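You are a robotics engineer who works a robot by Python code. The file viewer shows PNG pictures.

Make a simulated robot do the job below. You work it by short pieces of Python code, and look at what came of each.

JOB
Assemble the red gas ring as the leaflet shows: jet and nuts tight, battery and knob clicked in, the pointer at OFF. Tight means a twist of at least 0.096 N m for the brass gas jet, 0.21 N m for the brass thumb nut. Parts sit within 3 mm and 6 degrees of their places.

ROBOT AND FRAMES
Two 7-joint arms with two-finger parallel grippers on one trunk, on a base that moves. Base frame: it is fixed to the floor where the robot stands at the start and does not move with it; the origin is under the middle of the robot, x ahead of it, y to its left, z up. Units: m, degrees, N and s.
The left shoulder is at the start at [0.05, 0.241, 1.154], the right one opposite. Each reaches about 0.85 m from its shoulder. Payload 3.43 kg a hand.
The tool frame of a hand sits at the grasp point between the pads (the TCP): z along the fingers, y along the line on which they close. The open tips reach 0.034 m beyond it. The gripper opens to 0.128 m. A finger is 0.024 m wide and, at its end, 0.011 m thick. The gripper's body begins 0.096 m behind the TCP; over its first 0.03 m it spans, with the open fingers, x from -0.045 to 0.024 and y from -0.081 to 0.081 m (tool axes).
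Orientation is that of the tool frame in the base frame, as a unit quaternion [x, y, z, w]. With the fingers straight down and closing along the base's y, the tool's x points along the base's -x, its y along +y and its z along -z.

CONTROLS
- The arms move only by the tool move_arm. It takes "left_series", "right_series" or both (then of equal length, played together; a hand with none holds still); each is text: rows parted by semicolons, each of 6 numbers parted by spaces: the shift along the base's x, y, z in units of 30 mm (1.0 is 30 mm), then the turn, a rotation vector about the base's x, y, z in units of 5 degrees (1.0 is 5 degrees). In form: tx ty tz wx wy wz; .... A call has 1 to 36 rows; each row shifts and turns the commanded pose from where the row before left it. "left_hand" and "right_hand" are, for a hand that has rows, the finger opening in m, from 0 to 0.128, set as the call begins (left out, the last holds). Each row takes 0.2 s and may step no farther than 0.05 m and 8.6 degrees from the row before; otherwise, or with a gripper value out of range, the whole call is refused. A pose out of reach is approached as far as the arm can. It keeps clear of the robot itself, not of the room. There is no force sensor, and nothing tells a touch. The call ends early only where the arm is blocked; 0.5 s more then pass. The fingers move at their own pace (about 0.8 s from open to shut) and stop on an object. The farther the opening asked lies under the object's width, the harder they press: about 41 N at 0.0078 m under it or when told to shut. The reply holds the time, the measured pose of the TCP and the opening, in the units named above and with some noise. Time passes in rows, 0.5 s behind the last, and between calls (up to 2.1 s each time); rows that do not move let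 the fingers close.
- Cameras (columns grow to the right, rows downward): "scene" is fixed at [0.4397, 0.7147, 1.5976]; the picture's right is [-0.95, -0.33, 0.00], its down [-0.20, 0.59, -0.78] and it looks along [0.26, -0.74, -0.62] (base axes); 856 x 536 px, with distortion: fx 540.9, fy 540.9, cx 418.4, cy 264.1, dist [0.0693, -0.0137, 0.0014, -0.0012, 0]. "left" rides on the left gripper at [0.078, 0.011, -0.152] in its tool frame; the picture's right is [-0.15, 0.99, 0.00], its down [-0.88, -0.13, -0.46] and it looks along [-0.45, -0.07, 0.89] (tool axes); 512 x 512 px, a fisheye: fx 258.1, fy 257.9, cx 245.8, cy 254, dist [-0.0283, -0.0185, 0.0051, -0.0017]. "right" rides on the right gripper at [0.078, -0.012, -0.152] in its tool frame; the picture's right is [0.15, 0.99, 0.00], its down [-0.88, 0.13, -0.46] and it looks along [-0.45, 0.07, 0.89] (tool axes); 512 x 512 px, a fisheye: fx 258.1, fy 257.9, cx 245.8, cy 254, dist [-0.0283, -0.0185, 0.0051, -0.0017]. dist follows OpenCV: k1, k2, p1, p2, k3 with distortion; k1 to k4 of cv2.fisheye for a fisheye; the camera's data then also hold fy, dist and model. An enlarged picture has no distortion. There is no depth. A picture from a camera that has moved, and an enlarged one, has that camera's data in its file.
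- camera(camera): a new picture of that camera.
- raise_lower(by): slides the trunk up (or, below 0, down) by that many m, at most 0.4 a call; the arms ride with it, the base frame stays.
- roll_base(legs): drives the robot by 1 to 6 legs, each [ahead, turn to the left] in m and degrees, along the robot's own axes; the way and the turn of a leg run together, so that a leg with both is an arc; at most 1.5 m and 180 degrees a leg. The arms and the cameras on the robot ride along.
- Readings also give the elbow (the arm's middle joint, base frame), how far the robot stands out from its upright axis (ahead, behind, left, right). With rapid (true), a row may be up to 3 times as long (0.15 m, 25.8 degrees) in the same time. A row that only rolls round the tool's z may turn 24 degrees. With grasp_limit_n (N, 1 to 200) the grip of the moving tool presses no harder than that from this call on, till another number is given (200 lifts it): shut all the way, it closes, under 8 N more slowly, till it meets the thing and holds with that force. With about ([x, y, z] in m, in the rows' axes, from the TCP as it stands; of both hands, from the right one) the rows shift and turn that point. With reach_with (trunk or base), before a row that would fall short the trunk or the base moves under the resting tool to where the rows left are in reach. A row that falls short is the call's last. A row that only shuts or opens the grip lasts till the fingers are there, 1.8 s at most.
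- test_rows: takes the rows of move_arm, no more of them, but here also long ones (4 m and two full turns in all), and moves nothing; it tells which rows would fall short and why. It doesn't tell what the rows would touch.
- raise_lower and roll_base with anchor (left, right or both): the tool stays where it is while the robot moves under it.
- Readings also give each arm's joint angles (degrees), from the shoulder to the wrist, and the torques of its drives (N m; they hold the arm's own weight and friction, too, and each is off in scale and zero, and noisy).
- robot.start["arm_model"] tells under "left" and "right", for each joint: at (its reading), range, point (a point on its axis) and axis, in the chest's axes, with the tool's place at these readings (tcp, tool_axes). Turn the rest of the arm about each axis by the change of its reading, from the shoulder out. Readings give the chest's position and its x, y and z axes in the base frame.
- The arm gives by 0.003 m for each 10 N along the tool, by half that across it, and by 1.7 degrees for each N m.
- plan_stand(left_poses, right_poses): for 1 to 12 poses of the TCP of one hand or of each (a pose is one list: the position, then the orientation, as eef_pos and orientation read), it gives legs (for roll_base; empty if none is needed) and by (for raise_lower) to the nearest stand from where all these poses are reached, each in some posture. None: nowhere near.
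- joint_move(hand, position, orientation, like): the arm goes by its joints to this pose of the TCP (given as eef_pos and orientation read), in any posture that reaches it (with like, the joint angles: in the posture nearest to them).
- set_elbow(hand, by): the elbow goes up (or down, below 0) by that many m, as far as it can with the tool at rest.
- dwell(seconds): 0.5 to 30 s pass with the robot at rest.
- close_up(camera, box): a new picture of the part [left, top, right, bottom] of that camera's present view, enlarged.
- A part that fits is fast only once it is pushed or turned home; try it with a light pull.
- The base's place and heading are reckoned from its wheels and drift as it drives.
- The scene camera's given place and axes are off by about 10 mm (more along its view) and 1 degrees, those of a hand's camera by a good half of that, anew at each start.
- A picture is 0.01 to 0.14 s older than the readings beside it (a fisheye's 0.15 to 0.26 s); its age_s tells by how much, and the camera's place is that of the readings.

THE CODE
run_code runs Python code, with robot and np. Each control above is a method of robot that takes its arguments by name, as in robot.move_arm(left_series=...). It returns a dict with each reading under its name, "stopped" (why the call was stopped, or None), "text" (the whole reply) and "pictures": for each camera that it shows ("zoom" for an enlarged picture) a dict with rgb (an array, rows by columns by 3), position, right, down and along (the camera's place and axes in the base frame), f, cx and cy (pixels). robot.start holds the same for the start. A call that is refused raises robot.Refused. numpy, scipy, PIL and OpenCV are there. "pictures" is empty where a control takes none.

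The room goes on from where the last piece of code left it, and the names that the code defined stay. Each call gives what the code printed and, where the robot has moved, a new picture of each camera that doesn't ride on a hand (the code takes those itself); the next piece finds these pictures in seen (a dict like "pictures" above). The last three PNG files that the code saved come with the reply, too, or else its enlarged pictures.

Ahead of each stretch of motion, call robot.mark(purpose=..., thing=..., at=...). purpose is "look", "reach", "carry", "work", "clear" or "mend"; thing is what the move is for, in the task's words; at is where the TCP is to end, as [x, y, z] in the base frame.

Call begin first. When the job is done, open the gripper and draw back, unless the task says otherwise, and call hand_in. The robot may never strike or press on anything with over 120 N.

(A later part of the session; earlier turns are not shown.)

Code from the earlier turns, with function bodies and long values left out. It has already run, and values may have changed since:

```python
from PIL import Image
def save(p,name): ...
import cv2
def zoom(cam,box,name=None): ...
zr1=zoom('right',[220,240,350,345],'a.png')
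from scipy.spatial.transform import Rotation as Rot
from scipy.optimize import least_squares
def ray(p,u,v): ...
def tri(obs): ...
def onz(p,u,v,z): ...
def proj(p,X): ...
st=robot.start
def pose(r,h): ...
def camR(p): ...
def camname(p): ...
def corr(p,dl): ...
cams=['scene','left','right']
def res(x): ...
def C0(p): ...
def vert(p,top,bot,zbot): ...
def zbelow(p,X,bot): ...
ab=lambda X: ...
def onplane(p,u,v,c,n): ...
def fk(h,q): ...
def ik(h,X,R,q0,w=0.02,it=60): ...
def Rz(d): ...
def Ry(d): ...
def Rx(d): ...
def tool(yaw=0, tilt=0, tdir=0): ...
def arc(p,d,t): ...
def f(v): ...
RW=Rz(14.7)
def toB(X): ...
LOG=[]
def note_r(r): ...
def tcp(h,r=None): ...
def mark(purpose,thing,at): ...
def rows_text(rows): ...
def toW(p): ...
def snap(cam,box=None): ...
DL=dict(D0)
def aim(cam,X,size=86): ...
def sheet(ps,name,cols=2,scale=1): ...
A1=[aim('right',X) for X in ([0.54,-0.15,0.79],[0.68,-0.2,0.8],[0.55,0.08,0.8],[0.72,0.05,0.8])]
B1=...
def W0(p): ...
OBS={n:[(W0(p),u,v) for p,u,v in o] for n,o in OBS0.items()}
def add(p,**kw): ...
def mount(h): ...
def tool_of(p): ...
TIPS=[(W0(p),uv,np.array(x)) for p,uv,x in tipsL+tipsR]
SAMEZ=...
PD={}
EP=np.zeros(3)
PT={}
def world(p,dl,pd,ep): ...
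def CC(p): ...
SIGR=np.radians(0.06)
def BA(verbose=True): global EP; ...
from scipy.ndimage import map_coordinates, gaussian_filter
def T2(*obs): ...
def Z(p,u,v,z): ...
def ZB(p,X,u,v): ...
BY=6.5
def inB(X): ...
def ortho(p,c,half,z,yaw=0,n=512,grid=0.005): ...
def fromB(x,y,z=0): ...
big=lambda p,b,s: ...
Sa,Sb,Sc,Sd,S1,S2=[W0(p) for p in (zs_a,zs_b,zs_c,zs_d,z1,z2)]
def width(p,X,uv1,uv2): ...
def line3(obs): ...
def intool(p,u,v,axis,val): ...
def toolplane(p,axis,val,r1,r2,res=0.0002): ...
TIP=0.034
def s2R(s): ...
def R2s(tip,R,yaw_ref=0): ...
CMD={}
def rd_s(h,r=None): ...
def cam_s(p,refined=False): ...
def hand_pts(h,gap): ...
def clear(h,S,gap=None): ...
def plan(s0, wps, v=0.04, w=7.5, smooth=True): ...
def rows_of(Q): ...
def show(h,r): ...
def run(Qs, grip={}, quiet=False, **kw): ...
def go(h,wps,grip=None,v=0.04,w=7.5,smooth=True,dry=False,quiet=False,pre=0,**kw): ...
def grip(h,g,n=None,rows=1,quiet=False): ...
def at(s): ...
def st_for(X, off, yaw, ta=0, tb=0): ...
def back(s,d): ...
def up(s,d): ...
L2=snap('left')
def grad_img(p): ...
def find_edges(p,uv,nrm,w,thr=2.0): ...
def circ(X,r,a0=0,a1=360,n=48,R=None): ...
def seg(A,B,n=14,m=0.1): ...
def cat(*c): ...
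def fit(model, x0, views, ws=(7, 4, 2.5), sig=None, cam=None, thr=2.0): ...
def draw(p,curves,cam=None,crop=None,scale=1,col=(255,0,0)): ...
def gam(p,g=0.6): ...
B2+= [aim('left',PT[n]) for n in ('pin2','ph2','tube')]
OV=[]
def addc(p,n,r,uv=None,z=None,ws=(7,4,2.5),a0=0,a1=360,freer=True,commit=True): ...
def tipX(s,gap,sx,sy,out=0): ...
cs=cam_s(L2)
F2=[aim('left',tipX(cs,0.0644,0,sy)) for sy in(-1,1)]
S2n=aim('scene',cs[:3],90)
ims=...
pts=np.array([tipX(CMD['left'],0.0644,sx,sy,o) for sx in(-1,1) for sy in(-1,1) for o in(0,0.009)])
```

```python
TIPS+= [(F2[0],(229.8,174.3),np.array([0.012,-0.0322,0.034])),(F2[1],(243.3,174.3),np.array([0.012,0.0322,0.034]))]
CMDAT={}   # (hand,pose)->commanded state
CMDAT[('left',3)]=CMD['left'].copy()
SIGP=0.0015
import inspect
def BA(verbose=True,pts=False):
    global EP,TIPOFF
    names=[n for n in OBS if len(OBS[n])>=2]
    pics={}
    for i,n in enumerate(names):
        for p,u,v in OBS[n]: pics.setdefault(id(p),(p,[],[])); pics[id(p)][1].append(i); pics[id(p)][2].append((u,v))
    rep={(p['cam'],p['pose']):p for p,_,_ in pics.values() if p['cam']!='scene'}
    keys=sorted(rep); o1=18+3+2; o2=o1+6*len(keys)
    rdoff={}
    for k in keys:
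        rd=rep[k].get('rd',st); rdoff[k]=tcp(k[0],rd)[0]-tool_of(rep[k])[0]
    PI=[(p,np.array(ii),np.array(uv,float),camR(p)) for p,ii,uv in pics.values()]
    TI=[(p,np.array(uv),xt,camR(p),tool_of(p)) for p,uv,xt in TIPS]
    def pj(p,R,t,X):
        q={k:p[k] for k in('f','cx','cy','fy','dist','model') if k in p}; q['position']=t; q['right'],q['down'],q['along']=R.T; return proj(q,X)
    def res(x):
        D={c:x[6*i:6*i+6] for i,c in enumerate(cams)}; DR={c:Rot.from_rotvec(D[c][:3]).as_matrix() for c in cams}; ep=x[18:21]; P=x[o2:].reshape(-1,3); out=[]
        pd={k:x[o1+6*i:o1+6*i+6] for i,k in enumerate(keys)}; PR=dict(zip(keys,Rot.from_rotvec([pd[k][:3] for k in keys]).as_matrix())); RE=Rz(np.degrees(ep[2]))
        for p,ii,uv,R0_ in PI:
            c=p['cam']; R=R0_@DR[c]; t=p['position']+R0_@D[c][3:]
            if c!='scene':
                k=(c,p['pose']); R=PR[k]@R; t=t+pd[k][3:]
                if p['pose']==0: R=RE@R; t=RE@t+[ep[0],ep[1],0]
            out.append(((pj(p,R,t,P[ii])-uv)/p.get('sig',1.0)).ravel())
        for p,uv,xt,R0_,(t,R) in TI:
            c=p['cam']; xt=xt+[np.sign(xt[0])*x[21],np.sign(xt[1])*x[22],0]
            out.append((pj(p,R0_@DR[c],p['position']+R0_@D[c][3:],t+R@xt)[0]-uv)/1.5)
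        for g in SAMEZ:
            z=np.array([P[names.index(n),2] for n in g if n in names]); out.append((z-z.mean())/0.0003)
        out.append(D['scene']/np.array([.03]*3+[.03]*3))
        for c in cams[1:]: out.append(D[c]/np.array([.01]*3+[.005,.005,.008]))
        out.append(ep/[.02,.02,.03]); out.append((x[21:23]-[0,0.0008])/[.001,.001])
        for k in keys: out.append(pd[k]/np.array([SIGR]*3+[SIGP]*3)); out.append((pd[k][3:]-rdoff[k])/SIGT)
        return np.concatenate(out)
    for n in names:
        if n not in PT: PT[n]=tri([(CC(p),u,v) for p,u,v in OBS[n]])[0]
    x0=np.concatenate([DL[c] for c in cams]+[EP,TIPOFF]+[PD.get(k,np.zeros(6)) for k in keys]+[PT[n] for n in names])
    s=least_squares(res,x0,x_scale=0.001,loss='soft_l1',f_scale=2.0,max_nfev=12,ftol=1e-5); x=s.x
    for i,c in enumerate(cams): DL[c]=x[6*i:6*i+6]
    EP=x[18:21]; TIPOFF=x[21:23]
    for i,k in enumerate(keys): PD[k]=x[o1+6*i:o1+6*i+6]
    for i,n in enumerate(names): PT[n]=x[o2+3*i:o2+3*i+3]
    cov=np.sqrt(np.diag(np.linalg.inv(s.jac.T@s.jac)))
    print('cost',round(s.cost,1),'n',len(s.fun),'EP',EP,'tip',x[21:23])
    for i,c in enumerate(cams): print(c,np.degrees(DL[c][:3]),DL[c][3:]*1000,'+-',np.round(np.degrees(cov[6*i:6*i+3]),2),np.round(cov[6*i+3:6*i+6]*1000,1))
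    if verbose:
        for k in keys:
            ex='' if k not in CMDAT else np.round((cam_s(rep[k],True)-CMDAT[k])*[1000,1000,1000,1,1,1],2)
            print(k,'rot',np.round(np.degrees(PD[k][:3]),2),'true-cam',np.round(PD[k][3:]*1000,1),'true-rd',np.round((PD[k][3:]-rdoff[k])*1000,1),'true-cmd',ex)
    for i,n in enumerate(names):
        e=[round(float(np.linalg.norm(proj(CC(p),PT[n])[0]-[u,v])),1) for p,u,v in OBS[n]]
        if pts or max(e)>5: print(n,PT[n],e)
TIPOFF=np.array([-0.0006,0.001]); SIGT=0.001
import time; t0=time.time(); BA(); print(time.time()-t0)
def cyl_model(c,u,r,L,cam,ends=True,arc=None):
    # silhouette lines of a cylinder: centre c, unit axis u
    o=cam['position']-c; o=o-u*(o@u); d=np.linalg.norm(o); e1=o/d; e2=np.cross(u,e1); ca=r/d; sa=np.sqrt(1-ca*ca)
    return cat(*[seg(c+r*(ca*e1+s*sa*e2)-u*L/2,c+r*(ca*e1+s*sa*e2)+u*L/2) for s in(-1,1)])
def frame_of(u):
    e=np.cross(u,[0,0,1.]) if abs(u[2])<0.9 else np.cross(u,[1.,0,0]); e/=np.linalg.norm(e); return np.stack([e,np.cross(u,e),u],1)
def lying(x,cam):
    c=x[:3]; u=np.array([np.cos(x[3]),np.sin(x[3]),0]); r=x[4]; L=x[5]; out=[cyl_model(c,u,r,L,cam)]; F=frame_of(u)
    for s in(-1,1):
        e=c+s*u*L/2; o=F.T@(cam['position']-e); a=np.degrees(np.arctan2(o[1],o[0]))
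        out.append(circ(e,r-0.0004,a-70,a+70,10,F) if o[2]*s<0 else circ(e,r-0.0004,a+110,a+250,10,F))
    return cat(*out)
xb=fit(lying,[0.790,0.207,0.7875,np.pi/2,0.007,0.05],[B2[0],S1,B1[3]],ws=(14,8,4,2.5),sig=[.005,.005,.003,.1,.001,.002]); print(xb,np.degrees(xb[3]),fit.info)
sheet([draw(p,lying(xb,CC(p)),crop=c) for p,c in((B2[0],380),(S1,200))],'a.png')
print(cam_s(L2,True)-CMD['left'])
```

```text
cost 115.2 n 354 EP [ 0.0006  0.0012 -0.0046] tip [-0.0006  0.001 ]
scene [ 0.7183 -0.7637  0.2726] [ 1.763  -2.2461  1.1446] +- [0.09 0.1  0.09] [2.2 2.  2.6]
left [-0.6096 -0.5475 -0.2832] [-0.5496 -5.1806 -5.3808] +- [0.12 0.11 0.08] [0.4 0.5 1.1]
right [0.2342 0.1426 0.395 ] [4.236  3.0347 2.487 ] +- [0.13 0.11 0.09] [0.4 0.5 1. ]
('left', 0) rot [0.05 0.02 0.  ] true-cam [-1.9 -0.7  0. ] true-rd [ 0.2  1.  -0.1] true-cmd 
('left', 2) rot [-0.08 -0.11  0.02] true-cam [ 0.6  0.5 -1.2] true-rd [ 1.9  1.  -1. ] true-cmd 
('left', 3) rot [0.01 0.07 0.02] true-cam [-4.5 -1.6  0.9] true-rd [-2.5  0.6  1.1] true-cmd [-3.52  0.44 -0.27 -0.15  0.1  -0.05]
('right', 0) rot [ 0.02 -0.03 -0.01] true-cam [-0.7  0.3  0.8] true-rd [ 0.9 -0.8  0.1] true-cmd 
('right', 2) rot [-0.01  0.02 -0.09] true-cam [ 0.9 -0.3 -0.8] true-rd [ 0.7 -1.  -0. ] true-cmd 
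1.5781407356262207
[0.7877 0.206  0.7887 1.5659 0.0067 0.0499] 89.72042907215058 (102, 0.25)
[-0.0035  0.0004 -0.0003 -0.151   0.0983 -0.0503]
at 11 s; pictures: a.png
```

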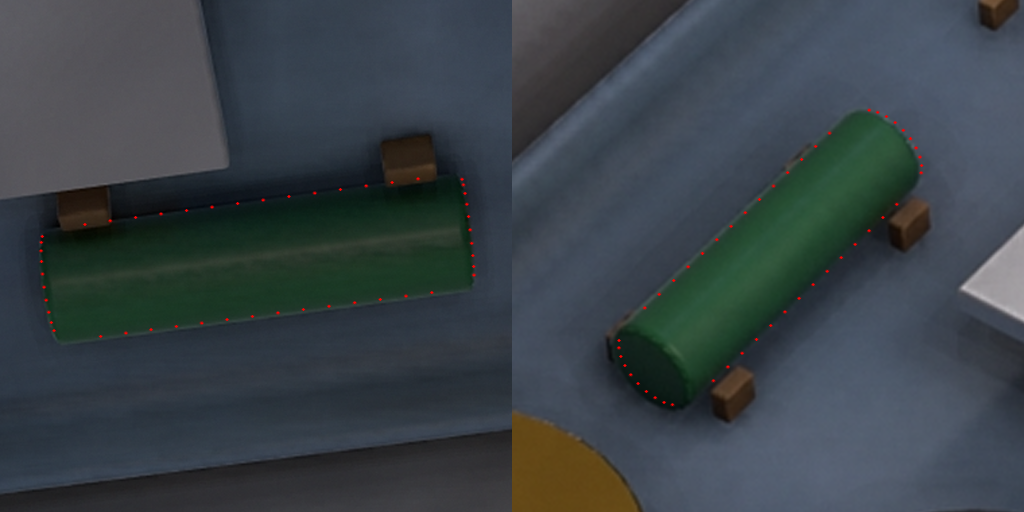

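```python
import copy
def state(): return copy.deepcopy((DL,PD,PT,EP,TIPOFF))
def restore(S):
    global EP,TIPOFF
    S=copy.deepcopy(S); DL.update(S[0]); PD.clear(); PD.update(S[1]); PT.clear(); PT.update(S[2]); EP=S[3]; TIPOFF=S[4]
S_=state()
SIGR=np.radians(0.3); BA(); print(PT['pc1'],PT['plc3'],PT['pc2']); restore(S_); SIGR=np.radians(0.06)
allp={id(p):p for o in OBS.values() for p,_,_ in o}; allp.update({id(p):p for p,_,_ in TIPS})
for c in('left','right','scene'):
  for k in(0.99,1.01):
    for p in allp.values():
        if p['cam']==c: p['f']*=k
    print('---',c,k); BA(verbose=(c=='left'))
    for p in allp.values():
        if p['cam']==c: p['f']/=k
    restore(S_)
for h in('left',):
  for r in (st,LOG[0],LOG[1],LOG[2]):
    t,R,P,A=fk(h,r[h+'_joint angles']); Rc=np.array(r['chest axes']).T; X=Rc@t+r['chest position']
    print(RW@(X-r[h+'_eef_pos'])*1000, np.degrees(Rot.from_matrix(Rc@R@pose(r,h)[1].T).as_rotvec()),r['chest position'],r['chest axes'][0])
```

```text
cost 98.0 n 354 EP [-0.0002  0.0014 -0.0073] tip [-0.0007  0.0009]
scene [ 0.6744 -0.6332  0.3837] [-1.4865 -3.4035 -0.5472] +- [0.1  0.15 0.12] [2.9 2.1 3.1]
left [-0.4278 -0.7243 -0.2175] [ 0.104  -4.5556 -4.6994] +- [0.21 0.19 0.09] [0.7 0.8 1.1]
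right [0.2455 0.383  0.1393] [3.3914 3.1035 2.9368] +- [0.23 0.23 0.13] [0.9 0.8 1. ]
('left', 0) rot [ 0.31 -0.11  0.18] true-cam [-1.7 -1.   0.4] true-rd [0.5 0.7 0.2] true-cmd 
('left', 2) rot [-0.06 -0.46 -0.04] true-cam [-0.2  0.7 -1.6] true-rd [ 1.   1.3 -1.4] true-cmd 
('left', 3) rot [ 0.    0.31 -0.07] true-cam [-2.8 -1.8  0.8] true-rd [-0.8  0.4  1. ] true-cmd [-2.35 -0.02 -1.07 -0.24 -0.15 -0.1 ]
('right', 0) rot [ 0.06 -0.15 -0.32] true-cam [-0.9  0.5  0.5] true-rd [ 0.6 -0.5 -0.3] true-cmd 
('right', 2) rot [-0.12  0.06 -0.63] true-cam [ 0.8 -0.4 -0.4] true-rd [ 0.6 -1.1  0.4] true-cmd 
[ 0.5026 -0.0033  0.7995] [0.7568 0.2054 0.7995] [0.5049 0.2078 0.7994]
--- left 0.99
cost 124.8 n 354 EP [ 0.0009  0.0008 -0.0044] tip [-0.0006  0.001 ]
scene [ 0.7151 -0.7131  0.1811] [ 0.8288 -2.155   0.8748] +- [0.09 0.11 0.09] [2.3 2.  2.7]
left [-0.3985 -0.4826 -0.3111] [-0.794  -4.4067 -2.9818] +- [0.12 0.11 0.08] [0.4 0.5 1.1]
right [0.1964 0.2269 0.3609] [3.9175 2.8868 2.5923] +- [0.13 0.11 0.09] [0.4 0.5 1. ]
('left', 0) rot [0.06 0.02 0.01] true-cam [-1.4 -0.4 -0.3] true-rd [ 0.7  1.2 -0.5] true-cmd 
('left', 2) rot [-0.08 -0.11  0.03] true-cam [ 1.5  0.2 -1.7] true-rd [ 2.8  0.7 -1.5] true-cmd 
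('left', 3) rot [0.01 0.06 0.01] true-cam [-6.1 -1.   1.7] true-rd [-4.1  1.2  1.9] true-cmd [-5.12  1.03  0.56 -0.16  0.11 -0.05]
('right', 0) rot [ 0.02 -0.01 -0.  ] true-cam [-1.2  0.   1.1] true-rd [ 0.4 -1.   0.3] true-cmd 
('right', 2) rot [-0.01  0.02 -0.1 ] true-cam [ 0.7 -0.6 -0.8] true-rd [ 0.5 -1.3 -0. ] true-cmd 
sk5 [0.567  0.2457 0.7977] [2.2, 1.6, 2.0, 5.1]
--- left 1.01
cost 118.8 n 354 EP [ 0.0002  0.0017 -0.0047] tip [-0.0005  0.001 ]
scene [ 0.7193 -0.8181  0.3535] [ 2.9295 -2.318   1.9891] +- [0.09 0.1  0.09] [2.1 1.9 2.5]
left [-0.8099 -0.6133 -0.2617] [-0.2974 -5.9385 -7.6431] +- [0.12 0.11 0.08] [0.4 0.5 1.1]
right [0.2761 0.073  0.4227] [4.5016 3.1904 2.494 ] +- [0.13 0.11 0.09] [0.4 0.5 1. ]
('left', 0) rot [ 0.03  0.02 -0.01] true-cam [-2.4 -1.   0.4] true-rd [-0.3  0.7  0.3] true-cmd 
('left', 2) rot [-0.07 -0.1   0.01] true-cam [-0.3  0.8 -0.6] true-rd [ 0.9  1.3 -0.5] true-cmd 
('left', 3) rot [0.   0.08 0.03] true-cam [-3.1 -2.3  0.2] true-rd [-1.2 -0.   0.4] true-cmd [-2.19 -0.17 -0.98 -0.14  0.09 -0.05]
('right', 0) rot [ 0.04 -0.04 -0.02] true-cam [-0.1  0.5  0.6] true-rd [ 1.4 -0.5 -0.1] true-cmd 
('right', 2) rot [-0.01  0.03 -0.09] true-cam [ 1.1  0.1 -0.9] true-rd [ 0.9 -0.6 -0.1] true-cmd 
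--- right 0.99
cost 120.1 n 354 EP [ 0.0005  0.0023 -0.0051] tip [-0.0006  0.0011]
scene [ 0.7798 -0.6959  0.2882] [ 0.9644 -1.2909  0.0367] +- [0.09 0.1  0.09] [2.2 2.  2.6]
left [-0.5901 -0.6462 -0.2789] [-0.1734 -5.0987 -5.716 ] +- [0.12 0.11 0.08] [0.4 0.5 1.1]
right [0.4221 0.043  0.4295] [4.5959 3.6844 4.4372] +- [0.13 0.11 0.09] [0.4 0.5 1. ]
--- right 1.01
cost 113.7 n 354 EP [ 0.0007  0.0002 -0.0041] tip [-0.0006  0.001 ]
scene [ 0.6571 -0.8297  0.2562] [ 2.5213 -3.2109  2.3082] +- [0.09 0.1  0.09] [2.2 1.9 2.6]
left [-0.6264 -0.4502 -0.2879] [-0.9199 -5.2506 -5.0803] +- [0.12 0.11 0.08] [0.4 0.5 1.1]
right [0.0526 0.2431 0.3611] [3.866  2.3985 0.5215] +- [0.13 0.11 0.09] [0.4 0.5 1. ]
--- scene 0.99
cost 118.2 n 354 EP [ 0.0007  0.0014 -0.0052] tip [-0.0006  0.001 ]
scene [ 0.7241 -0.8607  0.2847] [ 3.3782 -2.2697 11.9353] +- [0.09 0.1  0.09] [2.2 1.9 2.6]
left [-0.6084 -0.5414 -0.2788] [-0.5733 -5.1819 -5.2694] +- [0.12 0.11 0.08] [0.4 0.5 1.1]
right [0.219  0.1451 0.385 ] [4.2296 2.9821 2.5035] +- [0.13 0.11 0.09] [0.4 0.5 1. ]
--- scene 1.01
cost 114.5 n 354 EP [ 0.0004  0.0011 -0.004 ] tip [-0.0006  0.001 ]
scene [ 0.7114 -0.6695  0.2604] [ 0.1535 -2.2538 -9.6879] +- [0.09 0.1  0.09] [2.2 2.  2.6]
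left [-0.6099 -0.5513 -0.2872] [-0.5352 -5.1757 -5.4911] +- [0.12 0.11 0.08] [0.4 0.5 1.1]
right [0.2464 0.1386 0.4031] [4.2489 3.077  2.4716] +- [0.13 0.11 0.09] [0.4 0.5 1. ]
[ 0.4085  0.5663 -1.6728] [0.0755 0.1031 0.0301] [0.0009, -0.0001, 1.1522] [1.0, 0.0, 0.0]
[ 0.5867 -0.3882 -0.5795] [ 0.0787 -0.0174 -0.0034] [0.0009, -0.0001, 1.1523] [1.0, 0.0, 0.0]
[-0.272  -0.1956 -1.2981] [ 0.0451 -0.1067  0.052 ] [0.2205, -0.1175, 1.1528] [0.9721, -0.2346, 0.0003]
[-1.0237  0.8973 -0.6264] [-0.0976  0.1092 -0.0141] [0.2203, -0.1179, 1.1485] [0.9722, -0.2342, 0.0]
at 11 s; pictures: none, as the robot has not moved
```

```python
r=note_r(robot.dwell(seconds=0.5)); show('left',r)
p=aim('left',[0.7877,0.205,0.795]); print(p['cx'],p['cy'],p['f'],B2[0]['cx'],B2[0]['cy'],B2[0]['f'],p['position'],B2[0]['position'],p['age_s'],B2[0]['age_s'],p['along'],B2[0]['along'])
PD[('left',p['pose'])]=PD[('left',3)].copy()
x2=fit(lying,xb,[p],ws=(14,8,4,2.5),sig=[.005,.005,1e-6,.1,.001,.002]); x1=fit(lying,xb,[B2[0]],ws=(14,8,4,2.5),sig=[.005,.005,1e-6,.1,.001,.002]); print(x1,x2)
sheet([B2[0],p],'a.png')
```

```text
left t 11.4 stopped None 
 cmd [ 0.7734  0.205   0.8192  0.     33.      0.    ] 
 rd  [ 0.7724  0.2046  0.8184 -0.1577 33.0364 -0.1174] gap 0.0644 
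 q [79.3, 59.4, -97.7, 117.1, -134.4, 62.4, -110.7] tq [11.61, 0.82, 6.21, 1.93, -0.49, -0.07, 0.04] elbow [0.4555 0.4465 1.113 ] chest z 1.1485
248.3 423.6 1477.1 248.3 423.6 1477.1 [0.6071 0.2188 0.9315] [0.6074 0.2189 0.9313] 0.254 0.243 [ 0.864  -0.0687 -0.4986] [ 0.8631 -0.0685 -0.5001]
[0.788  0.206  0.7887 1.5651 0.007  0.0498] [0.7872 0.2059 0.7887 1.5658 0.0069 0.0511]
at 11 s; pictures: scene, a.png
```

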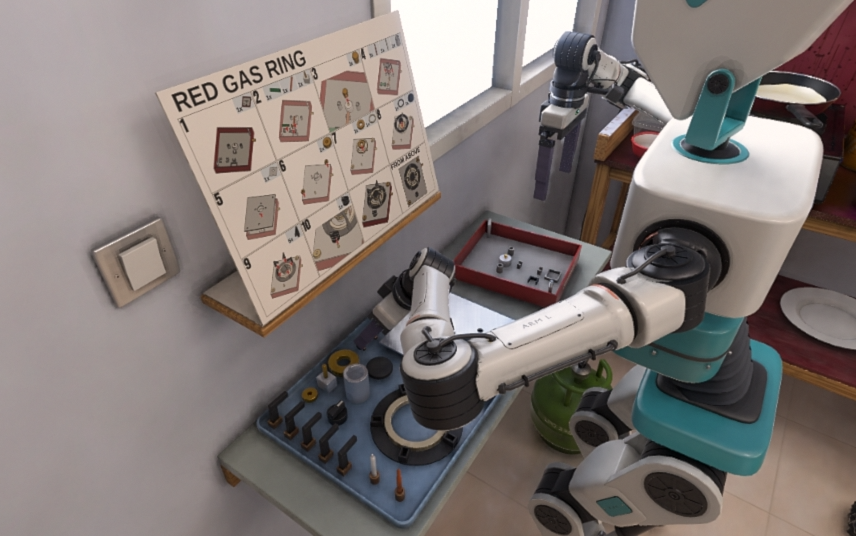

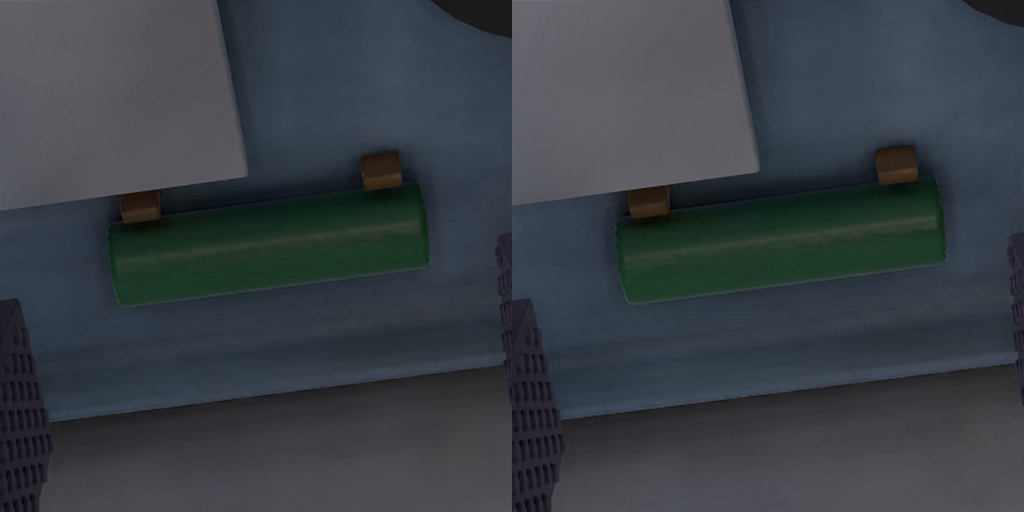

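```python
import re
LOOSE={('left',3)}
EPS={0:EP.copy(),2:np.zeros(3)}
def CC(p):
    q=corr(p,DL[p['cam']])
    if p['cam']=='scene': return q
    pd=PD.get((p['cam'],p['pose']))
    if pd is not None:
        Rr=Rot.from_rotvec(pd[:3]).as_matrix(); q['position']=q['position']+pd[3:]
        for k in('right','down','along'): q[k]=Rr@q[k]
    ep=EPS.get(p['pose'])
    if ep is not None:
        Rr=Rz(np.degrees(ep[2])); q['position']=Rr@q['position']+[ep[0],ep[1],0]
        for k in('right','down','along'): q[k]=Rr@q[k]
    return q
def BA(verbose=True,pts=False,last=99):
    global TIPOFF
    names=[n for n in OBS if len(OBS[n])>=2]
    pics={}
    for i,n in enumerate(names):
        for p,u,v in OBS[n]: pics.setdefault(id(p),(p,[],[])); pics[id(p)][1].append(i); pics[id(p)][2].append((u,v))
    rep={(p['cam'],p['pose']):p for p,_,_ in pics.values() if p['cam']!='scene'}
    keys=sorted(rep,key=lambda k:k[1]); o1=18+6+2; o2=o1+6*len(keys)
    rdoff={k:tcp(k[0],rep[k].get('rd',st))[0]-tool_of(rep[k])[0] for k in keys}
    PI=[(p,np.array(ii),np.array(uv,float),camR(p)) for p,ii,uv in pics.values()]
    TI=[(p,np.array(uv),xt,camR(p),tool_of(p)) for p,uv,xt in TIPS]
    def pj(p,R,t,X):
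        q={k:p[k] for k in('f','cx','cy','fy','dist','model') if k in p}; q['position']=t; q['right'],q['down'],q['along']=R.T; return proj(q,X)
    def res(x):
        D={c:x[6*i:6*i+6] for i,c in enumerate(cams)}; DR={c:Rot.from_rotvec(D[c][:3]).as_matrix() for c in cams}; ep={0:x[18:21],2:x[21:24]}; P=x[o2:].reshape(-1,3); out=[]
        pd={k:x[o1+6*i:o1+6*i+6] for i,k in enumerate(keys)}; PR=dict(zip(keys,Rot.from_rotvec([pd[k][:3] for k in keys]).as_matrix())); RE={e:Rz(np.degrees(v[2])) for e,v in ep.items()}
        for p,ii,uv,R0_ in PI:
            c=p['cam']; R=R0_@DR[c]; t=p['position']+R0_@D[c][3:]
            if c!='scene':
                e=p['pose']; k=(c,e); R=PR[k]@R; t=t+pd[k][3:]
                if e in ep: R=RE[e]@R; t=RE[e]@t+[ep[e][0],ep[e][1],0]
            out.append(((pj(p,R,t,P[ii])-uv)/p.get('sig',1.0)).ravel())
        for p,uv,xt,R0_,(t,R) in TI:
            c=p['cam']; xt=xt+[np.sign(xt[0])*x[24],np.sign(xt[1])*x[25],0]
            out.append((pj(p,R0_@DR[c],p['position']+R0_@D[c][3:],t+R@xt)[0]-uv)/1.5)
        for g in SAMEZ:
            z=np.array([P[names.index(n),2] for n in g if n in names]); out.append((z-z.mean())/0.0003)
        out.append(D['scene']/np.array([.03]*3+[.03]*3))
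        for c in cams[1:]: out.append(D[c]/np.array([.01]*3+[.005,.005,.008]))
        out.append(ep[0]/[.02,.02,.03]); out.append(ep[2]/[.005,.005,.015]); out.append((x[24:26]-[0,0.0008])/[.001,.001])
        for k in keys:
            f=8 if k in LOOSE else 1
            out.append(pd[k]/np.array([SIGR]*3+[SIGP]*3)/f); out.append((pd[k][3:]-rdoff[k])/SIGT/f)
        return np.concatenate(out)
    for n in names:
        if n not in PT: PT[n]=tri([(CC(p),u,v) for p,u,v in OBS[n]])[0]
    x0=np.concatenate([DL[c] for c in cams]+[EPS[0],EPS[2],TIPOFF]+[PD.get(k,np.zeros(6)) for k in keys]+[PT[n] for n in names])
    s=least_squares(res,x0,x_scale=0.001,loss='soft_l1',f_scale=2.0,max_nfev=10,ftol=1e-5); x=s.x
    for i,c in enumerate(cams): DL[c]=x[6*i:6*i+6]
    EPS[0]=x[18:21]; EPS[2]=x[21:24]; TIPOFF=x[24:26]
    for i,k in enumerate(keys): PD[k]=x[o1+6*i:o1+6*i+6]
    for i,n in enumerate(names): PT[n]=x[o2+3*i:o2+3*i+3]
    cov=np.sqrt(np.diag(np.linalg.inv(s.jac.T@s.jac)))
    print('cost',round(s.cost,1),'n',len(s.fun),'EP',EPS,'tip',TIPOFF)
    for i,c in enumerate(cams): print(c,np.degrees(DL[c][:3]),DL[c][3:]*1000,'+-',np.round(np.degrees(cov[6*i:6*i+3]),2),np.round(cov[6*i+3:6*i+6]*1000,1))
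    if verbose:
        for k in keys[-last:]:
            ex='' if k not in CMDAT else np.round((cam_s(rep[k],True)-CMDAT[k])*[1000,1000,1000,1,1,1],2)
            print(k,'rot',np.round(np.degrees(PD[k][:3]),2),'true-cam',np.round(PD[k][3:]*1000,1),'true-rd',np.round((PD[k][3:]-rdoff[k])*1000,1),'true-cmd',ex)
    for i,n in enumerate(names):
        e=[round(float(np.linalg.norm(proj(CC(p),PT[n])[0]-[u,v])),1) for p,u,v in OBS[n]]
        if pts or max(e)>5: print(n,PT[n],e)
RAD={'ph1':.0064,'ph2':.0064,'ph3':.0056,'phv':.00575,'pcen':.0232,'tube':.022,'burner':.030,'nut1':.014,'sock1':.0072,'sock2':.0072,'stub':.0031,'stud1':.0031,'stud2':.0031}
def rest(h=None):
    r=note_r(robot.dwell(seconds=0.5))
    for hh in CMD: CMDAT[(hh,len(LOG))]=CMD[hh].copy()
    return r
def see(cam,names,ws=(14,7,4,2.5)):
    k=(cam,len(LOG)); out={}
    if cam!='scene' and k not in PD:
        p=snap(cam); PD[k]=np.r_[0,0,0,0.7*(tcp(cam)[0]-tool_of(p)[0])]
    for n in names:
        p=aim(cam,PT[n]); out[n]=p; addc(p,n,RAD[n],ws=ws)
    return out
for hh in CMD: CMDAT[(hh,len(LOG))]=CMD[hh].copy()
PD.pop(('left',4))
a=see('left',['phv','nut1','tube','burner','ph2','pcen']); b=see('right',['sock1','sock2','stub','stud1','stud2','ph1','ph2','pcen','ph3'])
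sheet(OV,'a.png',cols=4); OV.clear()
```

```text
phv 293.4 285.3 r 3.63 (26, 0.69)
nut1 270.2 265.9 r 14.46 (42, 0.23)
tube 193.9 294.8 r 20.85 (19, 0.62)
burner 236.4 284.2 r 31.05 (38, 0.27)
ph2 305.4 234.6 r 5.98 (25, 0.6)
pcen 135.6 276.7 r 23.99 (33, 0.41)
sock1 252.8 260.4 r 5.87 (29, 0.17)
sock2 272.2 265.8 r 4.47 (42, 0.17)
stub 265.3 263.2 r 3.09 (38, 0.26)
stud1 235.0 291.3 r 3.04 (46, 0.1)
stud2 272.7 248.7 r 0.01 (30, 0.43)
ph1 211.9 274.7 r 5.11 (38, 0.4)
ph2 202.5 272.9 r 4.95 (40, 0.42)
pcen 207.6 275.7 r 22.97 (45, 0.2)
ph3 180.0 297.4 r 4.46 (47, 0.07)
at 11 s; pictures: a.png
```

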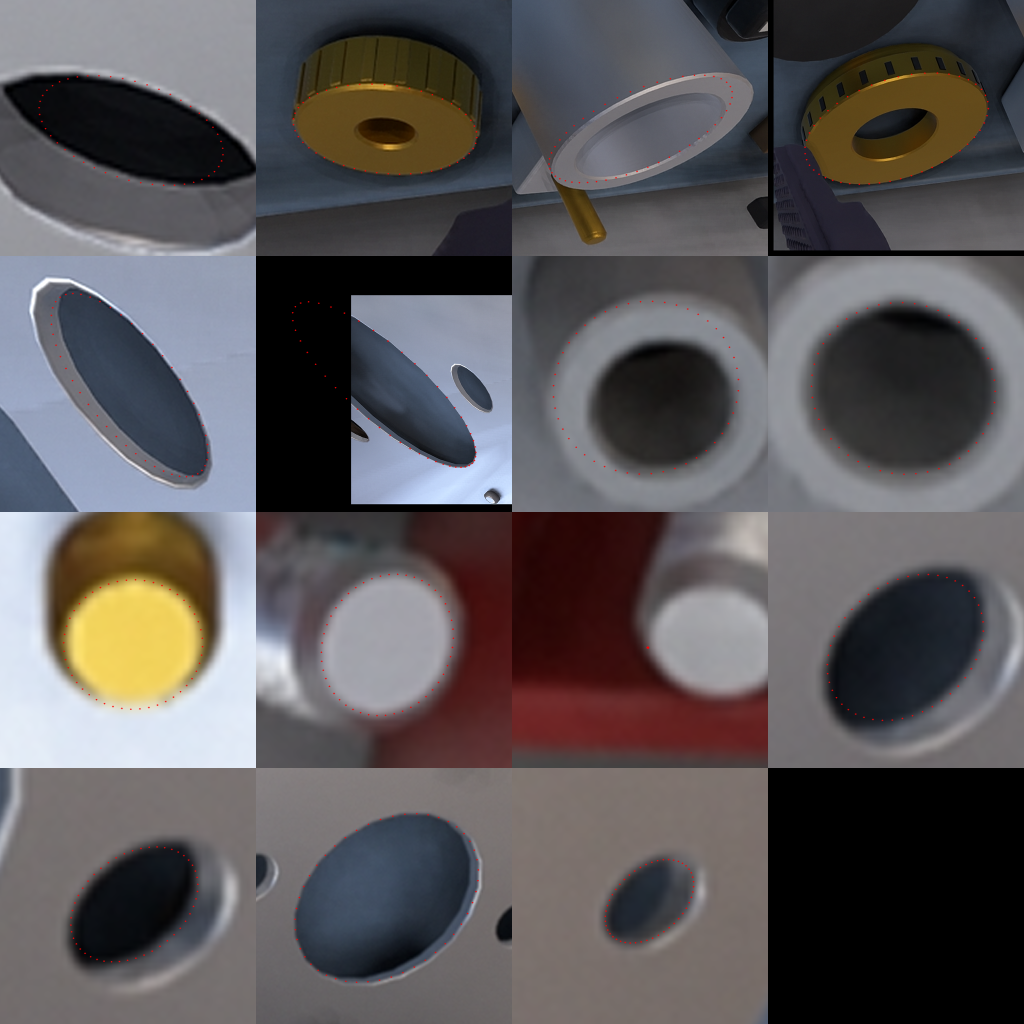

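```python
def coarse(p,curve,rng=22,cam=None,T=4.0):
    c=(cam or CC)(p); P,Tn=curve; uv=proj(c,P); t=proj(c,P+Tn*1e-4)-uv; t/=np.linalg.norm(t,axis=1)[:,None]; n=np.stack([-t[:,1],t[:,0]],1)
    if 'gx' not in p:
        g=gaussian_filter(np.asarray(p['rgb'],float),(1.1,1.1,0)); p['gy'],p['gx']=np.gradient(g,axis=(0,1))
    H,Wd=p['gx'].shape[:2]; s=np.arange(-rng,rng+1); sc=np.zeros((len(s),len(s)))
    for (u,v),nn in zip(uv,n):
        U=np.round(u).astype(int)+s; V=np.round(v).astype(int)+s; okk=((V>=0)&(V<H))[:,None]&((U>=0)&(U<Wd))[None,:]
        ix=np.ix_(V.clip(0,H-1),U.clip(0,Wd-1)); gx=p['gx'][ix];gy=p['gy'][ix]
        gn=np.linalg.norm(gx*nn[0]+gy*nn[1],axis=-1); gt=np.linalg.norm(-gx*nn[1]+gy*nn[0],axis=-1)
        sc+=np.tanh(np.maximum(gn-1.5*gt,0)/T)*okk
    sc=gaussian_filter(sc,0.7)/len(uv); i,j=np.unravel_index(sc.argmax(),sc.shape); return np.array([s[j],s[i]]),sc.max()
def findc(p,n,r,rng=25,z=None,X=None,commit=True,**kw):
    X=PT[n] if X is None else np.array(X); z=X[2]
    best=None
    for k in (0.98,1,1.02):
        d,sc=coarse(p,circ(X,r*k,n=64),rng)
        if best is None or sc>best[1]: best=(d,sc,k)
    uv=proj(CC(p),X)[0]+best[0]
    print(round(best[1],2),end=' ')
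    return addc(p,n,r*best[2],uv,z=z,ws=(2.5,2,1.5),commit=commit,**kw)
def see(cam,names,rng=25):
    k=(cam,len(LOG)); out={}
    if cam!='scene' and k not in PD:
        p=snap(cam); PD[k]=np.r_[0,0,0,0.7*(tcp(cam)[0]-tool_of(p)[0])]
    for n in names:
        p=aim(cam,PT[n]); out[n]=p; findc(p,n,RAD[n],rng)
    return out
def drop(p,n): OBS[n]=[o for o in OBS[n] if o[0] is not p]
RAD.update(sock1=.0045,sock2=.0045)
for d in(a,b):
    for n,p in d.items():
        drop(p,n)
        if d is a and n=='pcen': continue
        findc(p,n,RAD[n]*(1.03 if d is a else 1),35)
sheet(OV,'a.png',cols=4); OV.clear()
```

```text
0.98 phv 290.9 293.3 r 5.99 (37, 0.09)
0.9 nut1 270.5 265.8 r 14.41 (33, 0.21)
0.95 tube 208.9 300.1 r 23.08 (33, 0.17)
0.78 burner 237.5 286.5 r 30.47 (39, 0.09)
0.95 ph2 301.2 234.6 r 6.58 (33, 0.2)
1.0 sock1 256.4 264.1 r 4.47 (34, 0.14)
1.0 sock2 272.3 265.8 r 4.46 (32, 0.11)
0.97 stub 265.5 262.9 r 3.0 (35, 0.12)
1.0 stud1 235.1 291.3 r 3.04 (41, 0.09)
1.0 stud2 283.3 247.8 r 3.04 (44, 0.05)
0.95 ph1 213.9 276.0 r 6.06 (41, 0.08)
0.92 ph2 204.3 273.9 r 5.93 (36, 0.09)
0.99 pcen 207.7 275.6 r 22.95 (34, 0.15)
0.84 ph3 180.0 297.3 r 4.47 (44, 0.07)
at 11 s; pictures: a.png
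```

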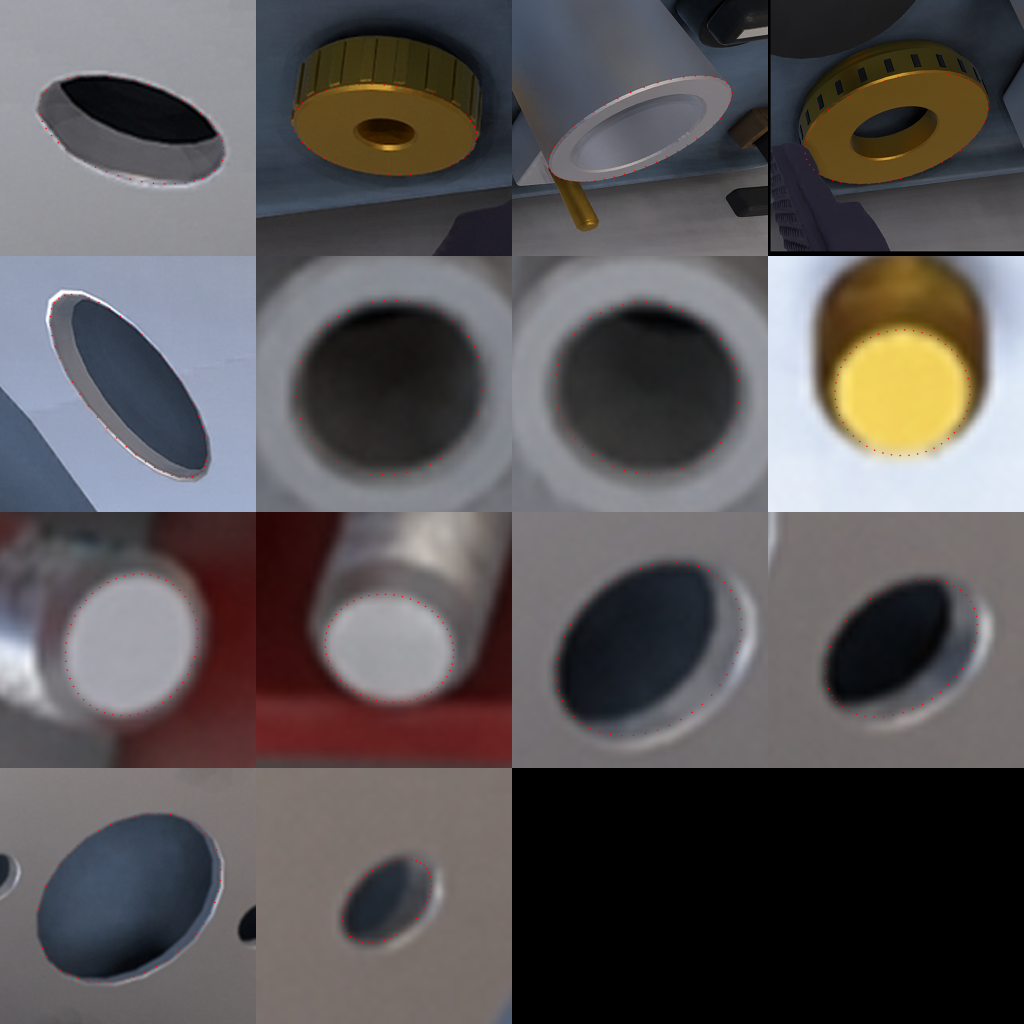

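```python
RAD.update(ph1=.006,ph2=.006,ph3=.0045,pcen=.023,phv=.0056)
for q in a.values(): q['sig']=1.5
pb=aim('left',[0.7877,0.205,0.795]); pb['sig']=1.5; add(pb,plc3=(758-512,170))
BA(pts=True)
xb=fit(lying,[0.7877,0.206,0.7887,np.pi/2,0.007,0.05],[pb,S1,B1[3]],ws=(8,4,2.5),sig=[.005,.005,.003,.1,.001,.002]); print(xb,np.degrees(xb[3]),fit.info)
```

```text
cost 122.5 n 405 EP {0: array([ 0.0011,  0.001 , -0.0035]), 2: array([0.001 , 0.0009, 0.0002])} tip [-0.0006  0.0006]
scene [ 0.6712 -0.8258  0.2443] [ 2.9624 -2.7555  3.82  ] +- [0.09 0.12 0.09] [2.5 2.  2.5]
left [-0.7094 -0.5295 -0.2942] [-0.6226 -5.6585 -3.5791] +- [0.12 0.11 0.08] [0.4 0.4 1. ]
right [0.2425 0.195  0.4402] [4.0061 2.9651 3.5973] +- [0.13 0.1  0.08] [0.4 0.5 0.9]
('right', 0) rot [ 0.02 -0.03  0.01] true-cam [-0.5  0.7  0.9] true-rd [ 1.1 -0.3  0.1] true-cmd 
('left', 0) rot [ 0.03  0.03 -0.02] true-cam [-2.1 -1.2  0.3] true-rd [0.  0.5 0.1] true-cmd 
('right', 2) rot [-0.04  0.04 -0.03] true-cam [ 0.1  0.2 -0.9] true-rd [-0.1 -0.5 -0.1] true-cmd 
('left', 2) rot [-0.08 -0.06  0.03] true-cam [-0.8 -0.1 -0.5] true-rd [ 0.5  0.5 -0.3] true-cmd 
('left', 3) rot [0.08 0.39 0.05] true-cam [-5.6 -1.3  3. ] true-rd [-3.6  0.9  3.2] true-cmd [-5.23  0.95  0.88 -0.15 -0.22  0.03]
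('right', 4) rot [ 0.04 -0.01 -0.07] true-cam [-0.5  0.3  0.9] true-rd [ 0.4 -1.8  1. ] true-cmd [ 0.37 -0.51 -0.02 -0.1   0.14  0.02]
('left', 4) rot [-0.    0.01  0.03] true-cam [-1.2 -1.6 -2.4] true-rd [ 0.7  0.7 -2.1] true-cmd [-0.19  0.38 -2.94 -0.11  0.25 -0.09]
pc1 [ 0.5024 -0.0021  0.8013] [0.5, 0.7, 0.5, 1.0]
ph1 [0.6001 0.0641 0.8014] [0.3, 0.2, 0.2, 0.6, 0.7]
ph2 [0.6004 0.1403 0.8015] [0.6, 0.4, 0.7, 1.1, 0.5, 0.4, 0.9, 0.8, 0.9, 0.9]
ph3 [0.5237 0.1878 0.8014] [1.2, 0.3, 1.0, 1.0, 0.2, 0.7]
pc2 [0.5037 0.2078 0.8012] [0.9, 1.9, 1.7, 0.4, 1.0]
phv [0.7185 0.1015 0.8017] [0.5, 0.4, 0.8, 2.4, 0.8, 0.5, 0.4, 1.1]
pin1 [0.5596 0.1024 0.8071] [0.7, 1.6, 0.9, 0.3, 0.5]
pin2 [0.6408 0.1019 0.8071] [0.9, 1.5, 0.4, 0.9, 0.7, 1.7]
stub [ 0.6672 -0.1825  0.815 ] [0.5, 0.8, 0.5, 0.7, 0.8]
stud1 [ 0.5251 -0.1128  0.8467] [1.3, 0.4, 0.7, 0.7, 0.5, 0.6]
sock1 [ 0.663  -0.1447  0.8106] [1.5, 0.3, 0.7, 1.6, 0.3]
bc1 [ 0.5033 -0.0959  0.8278] [1.2, 3.7, 0.6, 0.7]
bc2 [ 0.5269 -0.3032  0.8276] [1.4, 0.7, 0.3]
thermo [0.5343 0.439  0.8577] [0.3, 1.2, 1.0]
ign [0.5851 0.4387 0.8513] [0.6, 0.9, 1.3, 0.9]
sk1 [0.5197 0.3128 0.7977] [1.3, 1.4, 2.3]
sk2 [0.5684 0.3793 0.7979] [0.5, 0.5, 2.2, 0.8]
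sk3 [0.6473 0.3532 0.7975] [1.2, 3.2, 1.4, 1.0, 1.4]
sk4 [0.6486 0.269  0.795 ] [0.4, 0.9]
sk5 [0.5674 0.2455 0.7978] [2.1, 1.4, 2.2, 4.8]
sock2 [ 0.6716 -0.2202  0.8106] [0.4, 1.0, 1.3, 0.2]
nut1 [0.8004 0.1177 0.795 ] [1.5, 0.8, 0.4, 1.0]
jet [0.7855 0.0758 0.8002] [3.6, 2.5, 1.6, 1.1]
plc3 [0.7543 0.2066 0.8015] [1.4, 3.1, 2.9, 7.9]
burner [0.7844 0.2819 0.797 ] [0.6, 0.7, 0.5, 0.9]
bc4 [ 0.7744 -0.2754  0.8277] [0.9, 1.2]
stud2 [ 0.7538 -0.2583  0.8468] [0.9, 0.6, 0.5]
bc3 [ 0.7511 -0.067   0.8277] [0.2, 0.3]
vstem [0.7781 0.3371 0.8394] [1.3, 1.6, 1.3]
tube [0.718  0.3203 0.8409] [1.0, 1.3, 0.1, 1.6]
pcen [0.6003 0.1022 0.8013] [0.6, 0.2, 0.2, 0.2, 0.8, 0.6]
[0.7877 0.2062 0.7879 1.566  0.0068 0.0501] 89.72652613128427 (103, 0.21)
at 11 s; pictures: 171_zoom.png
```

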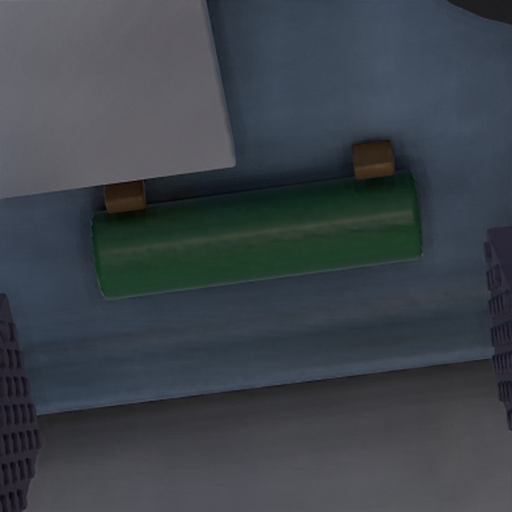

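```python
drop(pb,'plc3'); add(pb,plc3=(234,165)); BA(last=2)
xb=fit(lying,xb,[pb,S1,B1[3]],ws=(8,4,2.5),sig=[.005,.005,.003,.1,.001,.002]); print(xb,np.degrees(xb[3]),fit.info)
def err(h):
    p=snap(h); return cam_s(p,(h,p['pose']) in PD)-CMD[h]
ERR={'left':err('left'),'right':err('right')}; print(ERR)
def cm(h,s):
    e=ERR[h].copy(); e[3:]=0; return np.array(s,float)-e
Gb=st_for(xb[:3],[0.005,0,-0.001],-0.2,33)
r=go('left',[cm('left',Gb)],v=0.015)
r=grip('left',0.0,n=25)
rest()
p=aim('left',xb[:3]); sheet([gam(p)],'a.png',cols=1,scale=1.5)
```

```text
cost 106.4 n 405 EP {0: array([ 0.0018,  0.0002, -0.0024]), 2: array([0.001 , 0.0008, 0.0012])} tip [-0.0006  0.0008]
scene [ 0.6437 -0.9297  0.2069] [ 5.9314 -4.0097  6.2613] +- [0.09 0.11 0.09] [2.4 1.9 2.4]
left [-0.7237 -0.4982 -0.316 ] [-0.7446 -5.6496 -4.4727] +- [0.12 0.11 0.08] [0.4 0.4 1. ]
right [0.2071 0.3077 0.4096] [3.622  2.8906 3.0126] +- [0.13 0.1  0.08] [0.4 0.5 0.9]
('right', 4) rot [ 0.06 -0.01 -0.04] true-cam [-0.4  1.2  0.7] true-rd [ 0.5 -1.   0.8] true-cmd [ 0.44  0.44 -0.18 -0.07  0.14  0.03]
('left', 4) rot [-0.01  0.02  0.03] true-cam [-1.5 -1.2 -0.7] true-rd [ 0.4  1.  -0.4] true-cmd [-0.55  0.69 -1.28 -0.11  0.24 -0.09]
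[0.7855 0.2066 0.7909 1.5671 0.0067 0.0498] 89.78653276215641 (112, 0.23)
{'left': array([-0.0005,  0.0007, -0.0013, -0.113 ,  0.2438, -0.092 ]), 'right': array([ 0.0004,  0.0004, -0.0002, -0.0674,  0.1395,  0.0321])}
left t 12.7 stopped None 
 cmd [ 0.7908  0.2059  0.7941 -0.2    33.      0.    ] 
 rd  [ 0.7922  0.2063  0.7933 -0.1577 33.0503 -0.2326] gap 0.0644 
 q [76.8, 56.2, -98.3, 111.0, -135.9, 59.1, -111.1] tq [11.46, 0.12, 6.25, 1.67, -0.6, -0.18, 0.02] elbow [0.4659 0.4333 1.1019] chest z 1.1485
left t 13.8 stopped None 
 cmd [ 0.7908  0.2059  0.7941 -0.2    33.      0.    ] 
 rd  [ 0.7922  0.2062  0.7932 -0.1577 33.0503 -0.2326] gap 0.049 
 q [76.8, 56.2, -98.3, 111.0, -136.0, 59.1, -111.2] tq [11.45, 0.72, 6.09, 1.64, -0.49, -0.04, 0.0] elbow [0.4659 0.4333 1.1019] chest z 1.1485
at 14 s; pictures: scene, a.png
```

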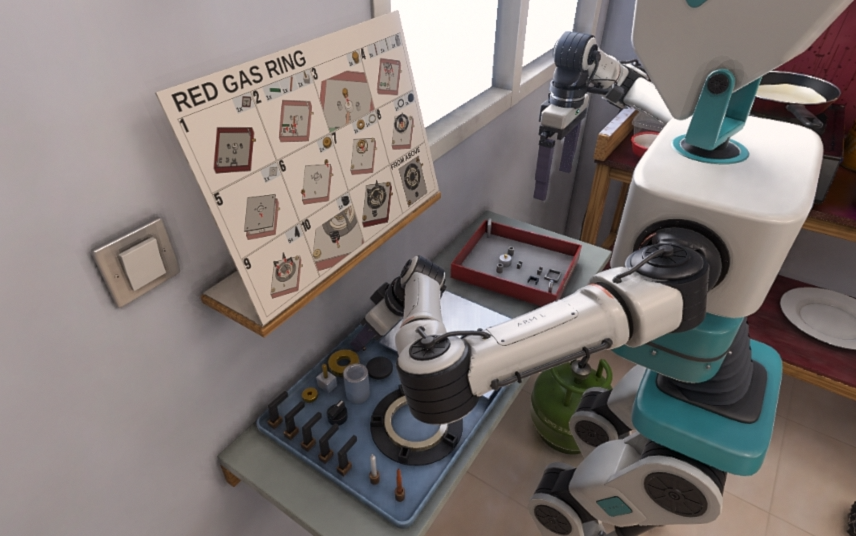

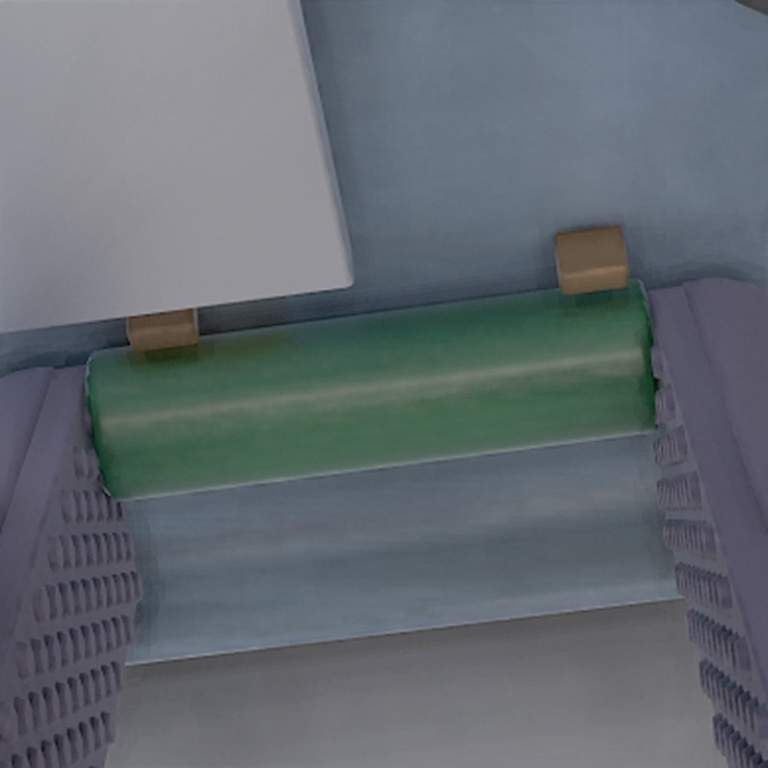

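```python
def TC(p):
    t,R=tool_of(p); t=t+TIP*R[:,2]; q=corr(p,DL[p['cam']]); q['position']=R.T@(q['position']-t)
    for k in('right','down','along'): q[k]=R.T@q[k]
    return q
xt=fit(lying,[0.005,0,-0.001,np.pi/2,0.0068,0.0498],[p],ws=(12,6,3),sig=[.005,.005,.003,.1,.0002,.0002],cam=TC); print(xt,np.degrees(xt[3]),fit.info)
def baseframe():
    global BY
    d=(PT['bc3']-PT['bc1'])+(PT['bc4']-PT['bc2']); e=(PT['bc1']-PT['bc2'])+(PT['bc3']-PT['bc4'])
    BY=(np.degrees(np.arctan2(d[1],d[0]))+np.degrees(np.arctan2(-e[0],e[1])))/2
    print('BY',BY,{n:inB(PT[n]) for n in('stub','sock1','sock2','stud1','stud2','bc1','bc4')})
baseframe()
ZF=PT['bc1'][2]-0.036
hold=fromB(-83.9,60,ZF+0.007); print(hold)
Pb=st_for(hold,xt[:3],BY)
wl=[(back(up(CMD['left'],0.012),0.01),0.012),[0.735,0.19,0.865,0,31,0],[0.64,0.06,0.895,3,14,0],cm('left',up(Pb,0.085)),(cm('left',up(Pb,0.03)),0.025)]
Ql=go('left',wl,dry=True)
Qr=go('right',[[0.57,-0.38,1.0,10,0,0],[0.57,-0.42,0.92,15,0,0]],dry=True)
mark('carry','battery',at(Pb))
r=run({'left':Ql,'right':Qr}); rest()
L=snap('left');R_=snap('right'); sheet([L,R_],'a.png',scale=1.5)
a=see('left',['stud1','sock1','sock2','stub']); b=see('right',['stud1','stud2','sock1','sock2','stub'])
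sheet(OV,'b.png',cols=5); OV.clear()
pl=aim('left',hold+[0,0,0.012],110); pr=aim('right',hold+[0,0,0.015]); sheet([gam(pl,.8),gam(pr,.8)],'c.png',scale=1.5)
```

```text
[ 0.0058 -0.0002 -0.0009  1.57    0.007   0.0498] 89.95528458475161 (46, 0.15)
BY 6.587731635122031 {'stub': array([  0.,   0., 817.]), 'sock1': array([  0.1,  37.9, 812.6]), 'sock2': array([  0.1, -37.8, 812.7]), 'stud1': array([-132.8,   84.9,  848.6]), 'stud2': array([ 77.1, -84.8, 848.6]), 'bc1': array([-152.5,  104.1,  829.8]), 'bc4': array([  95.6, -104. ,  829.7])}
[ 0.5763 -0.1312  0.8008]
rows 17 clear {'wall': 31, 'shelf': 28, 'leaf1': 40, 'table': 8} left hand would fall short: row 13, 14, 15, 16, 17 (row 13: the arm would meet the other arm; short by 0.016 m and 1.0 degrees; the last pose is in reach with the trunk moved by -0.2 m; with reach_with the robot looks for a place from which the rows are in reach)
rows 9 clear {} every row is in reach
left t 18.1 stopped None 
 cmd [ 0.5825 -0.131   0.8312  6.5877  0.      0.    ] 
 rd  [ 0.5838 -0.1305  0.832   6.6757  0.1338 -0.0913] gap 0.049 
 q [82.9, -0.3, -91.7, 96.9, -97.2, 89.2, -77.2] tq [12.62, -1.36, 6.32, 1.49, -0.07, 0.05, -0.12] elbow [0.5978 0.1691 1.1079] chest z 1.1486
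right t 18.1 stopped None 
 cmd [ 0.57 -0.42  0.92 15.    0.    0.  ] 
 rd  [ 0.5706 -0.4214  0.9207 15.1584  0.0295 -0.1107] gap 0.1277 
 q [83.1, 87.6, -73.8, 128.4, -84.4, 97.4, -152.9] tq [5.58, 1.97, 5.4, -0.7, -0.09, 0.04, -0.12] elbow [ 0.3383 -0.6061  1.1513] chest z 1.1486
0.92 stud1 244.5 275.5 r 2.95 (45, 0.08)
1.0 sock1 256.8 239.2 r 4.39 (38, 0.04)
0.23 sock2 271.0 226.3 r 5.02 (13, 0.28)
0.23 stub 277.0 255.8 r 3.23 (16, 0.17)
0.74 stud1 186.5 242.0 r 3.01 (43, 0.05)
0.09 stud2 234.3 228.6 r 3.04 (3, 0.0)
0.33 sock1 227.0 225.9 r 4.18 (15, 0.09)
1.0 sock2 218.9 229.0 r 4.37 (35, 0.09)
0.45 stub 220.4 205.3 r 2.87 (15, 0.11)
at 19 s; pictures: scene, a.png, b.png, c.png
```

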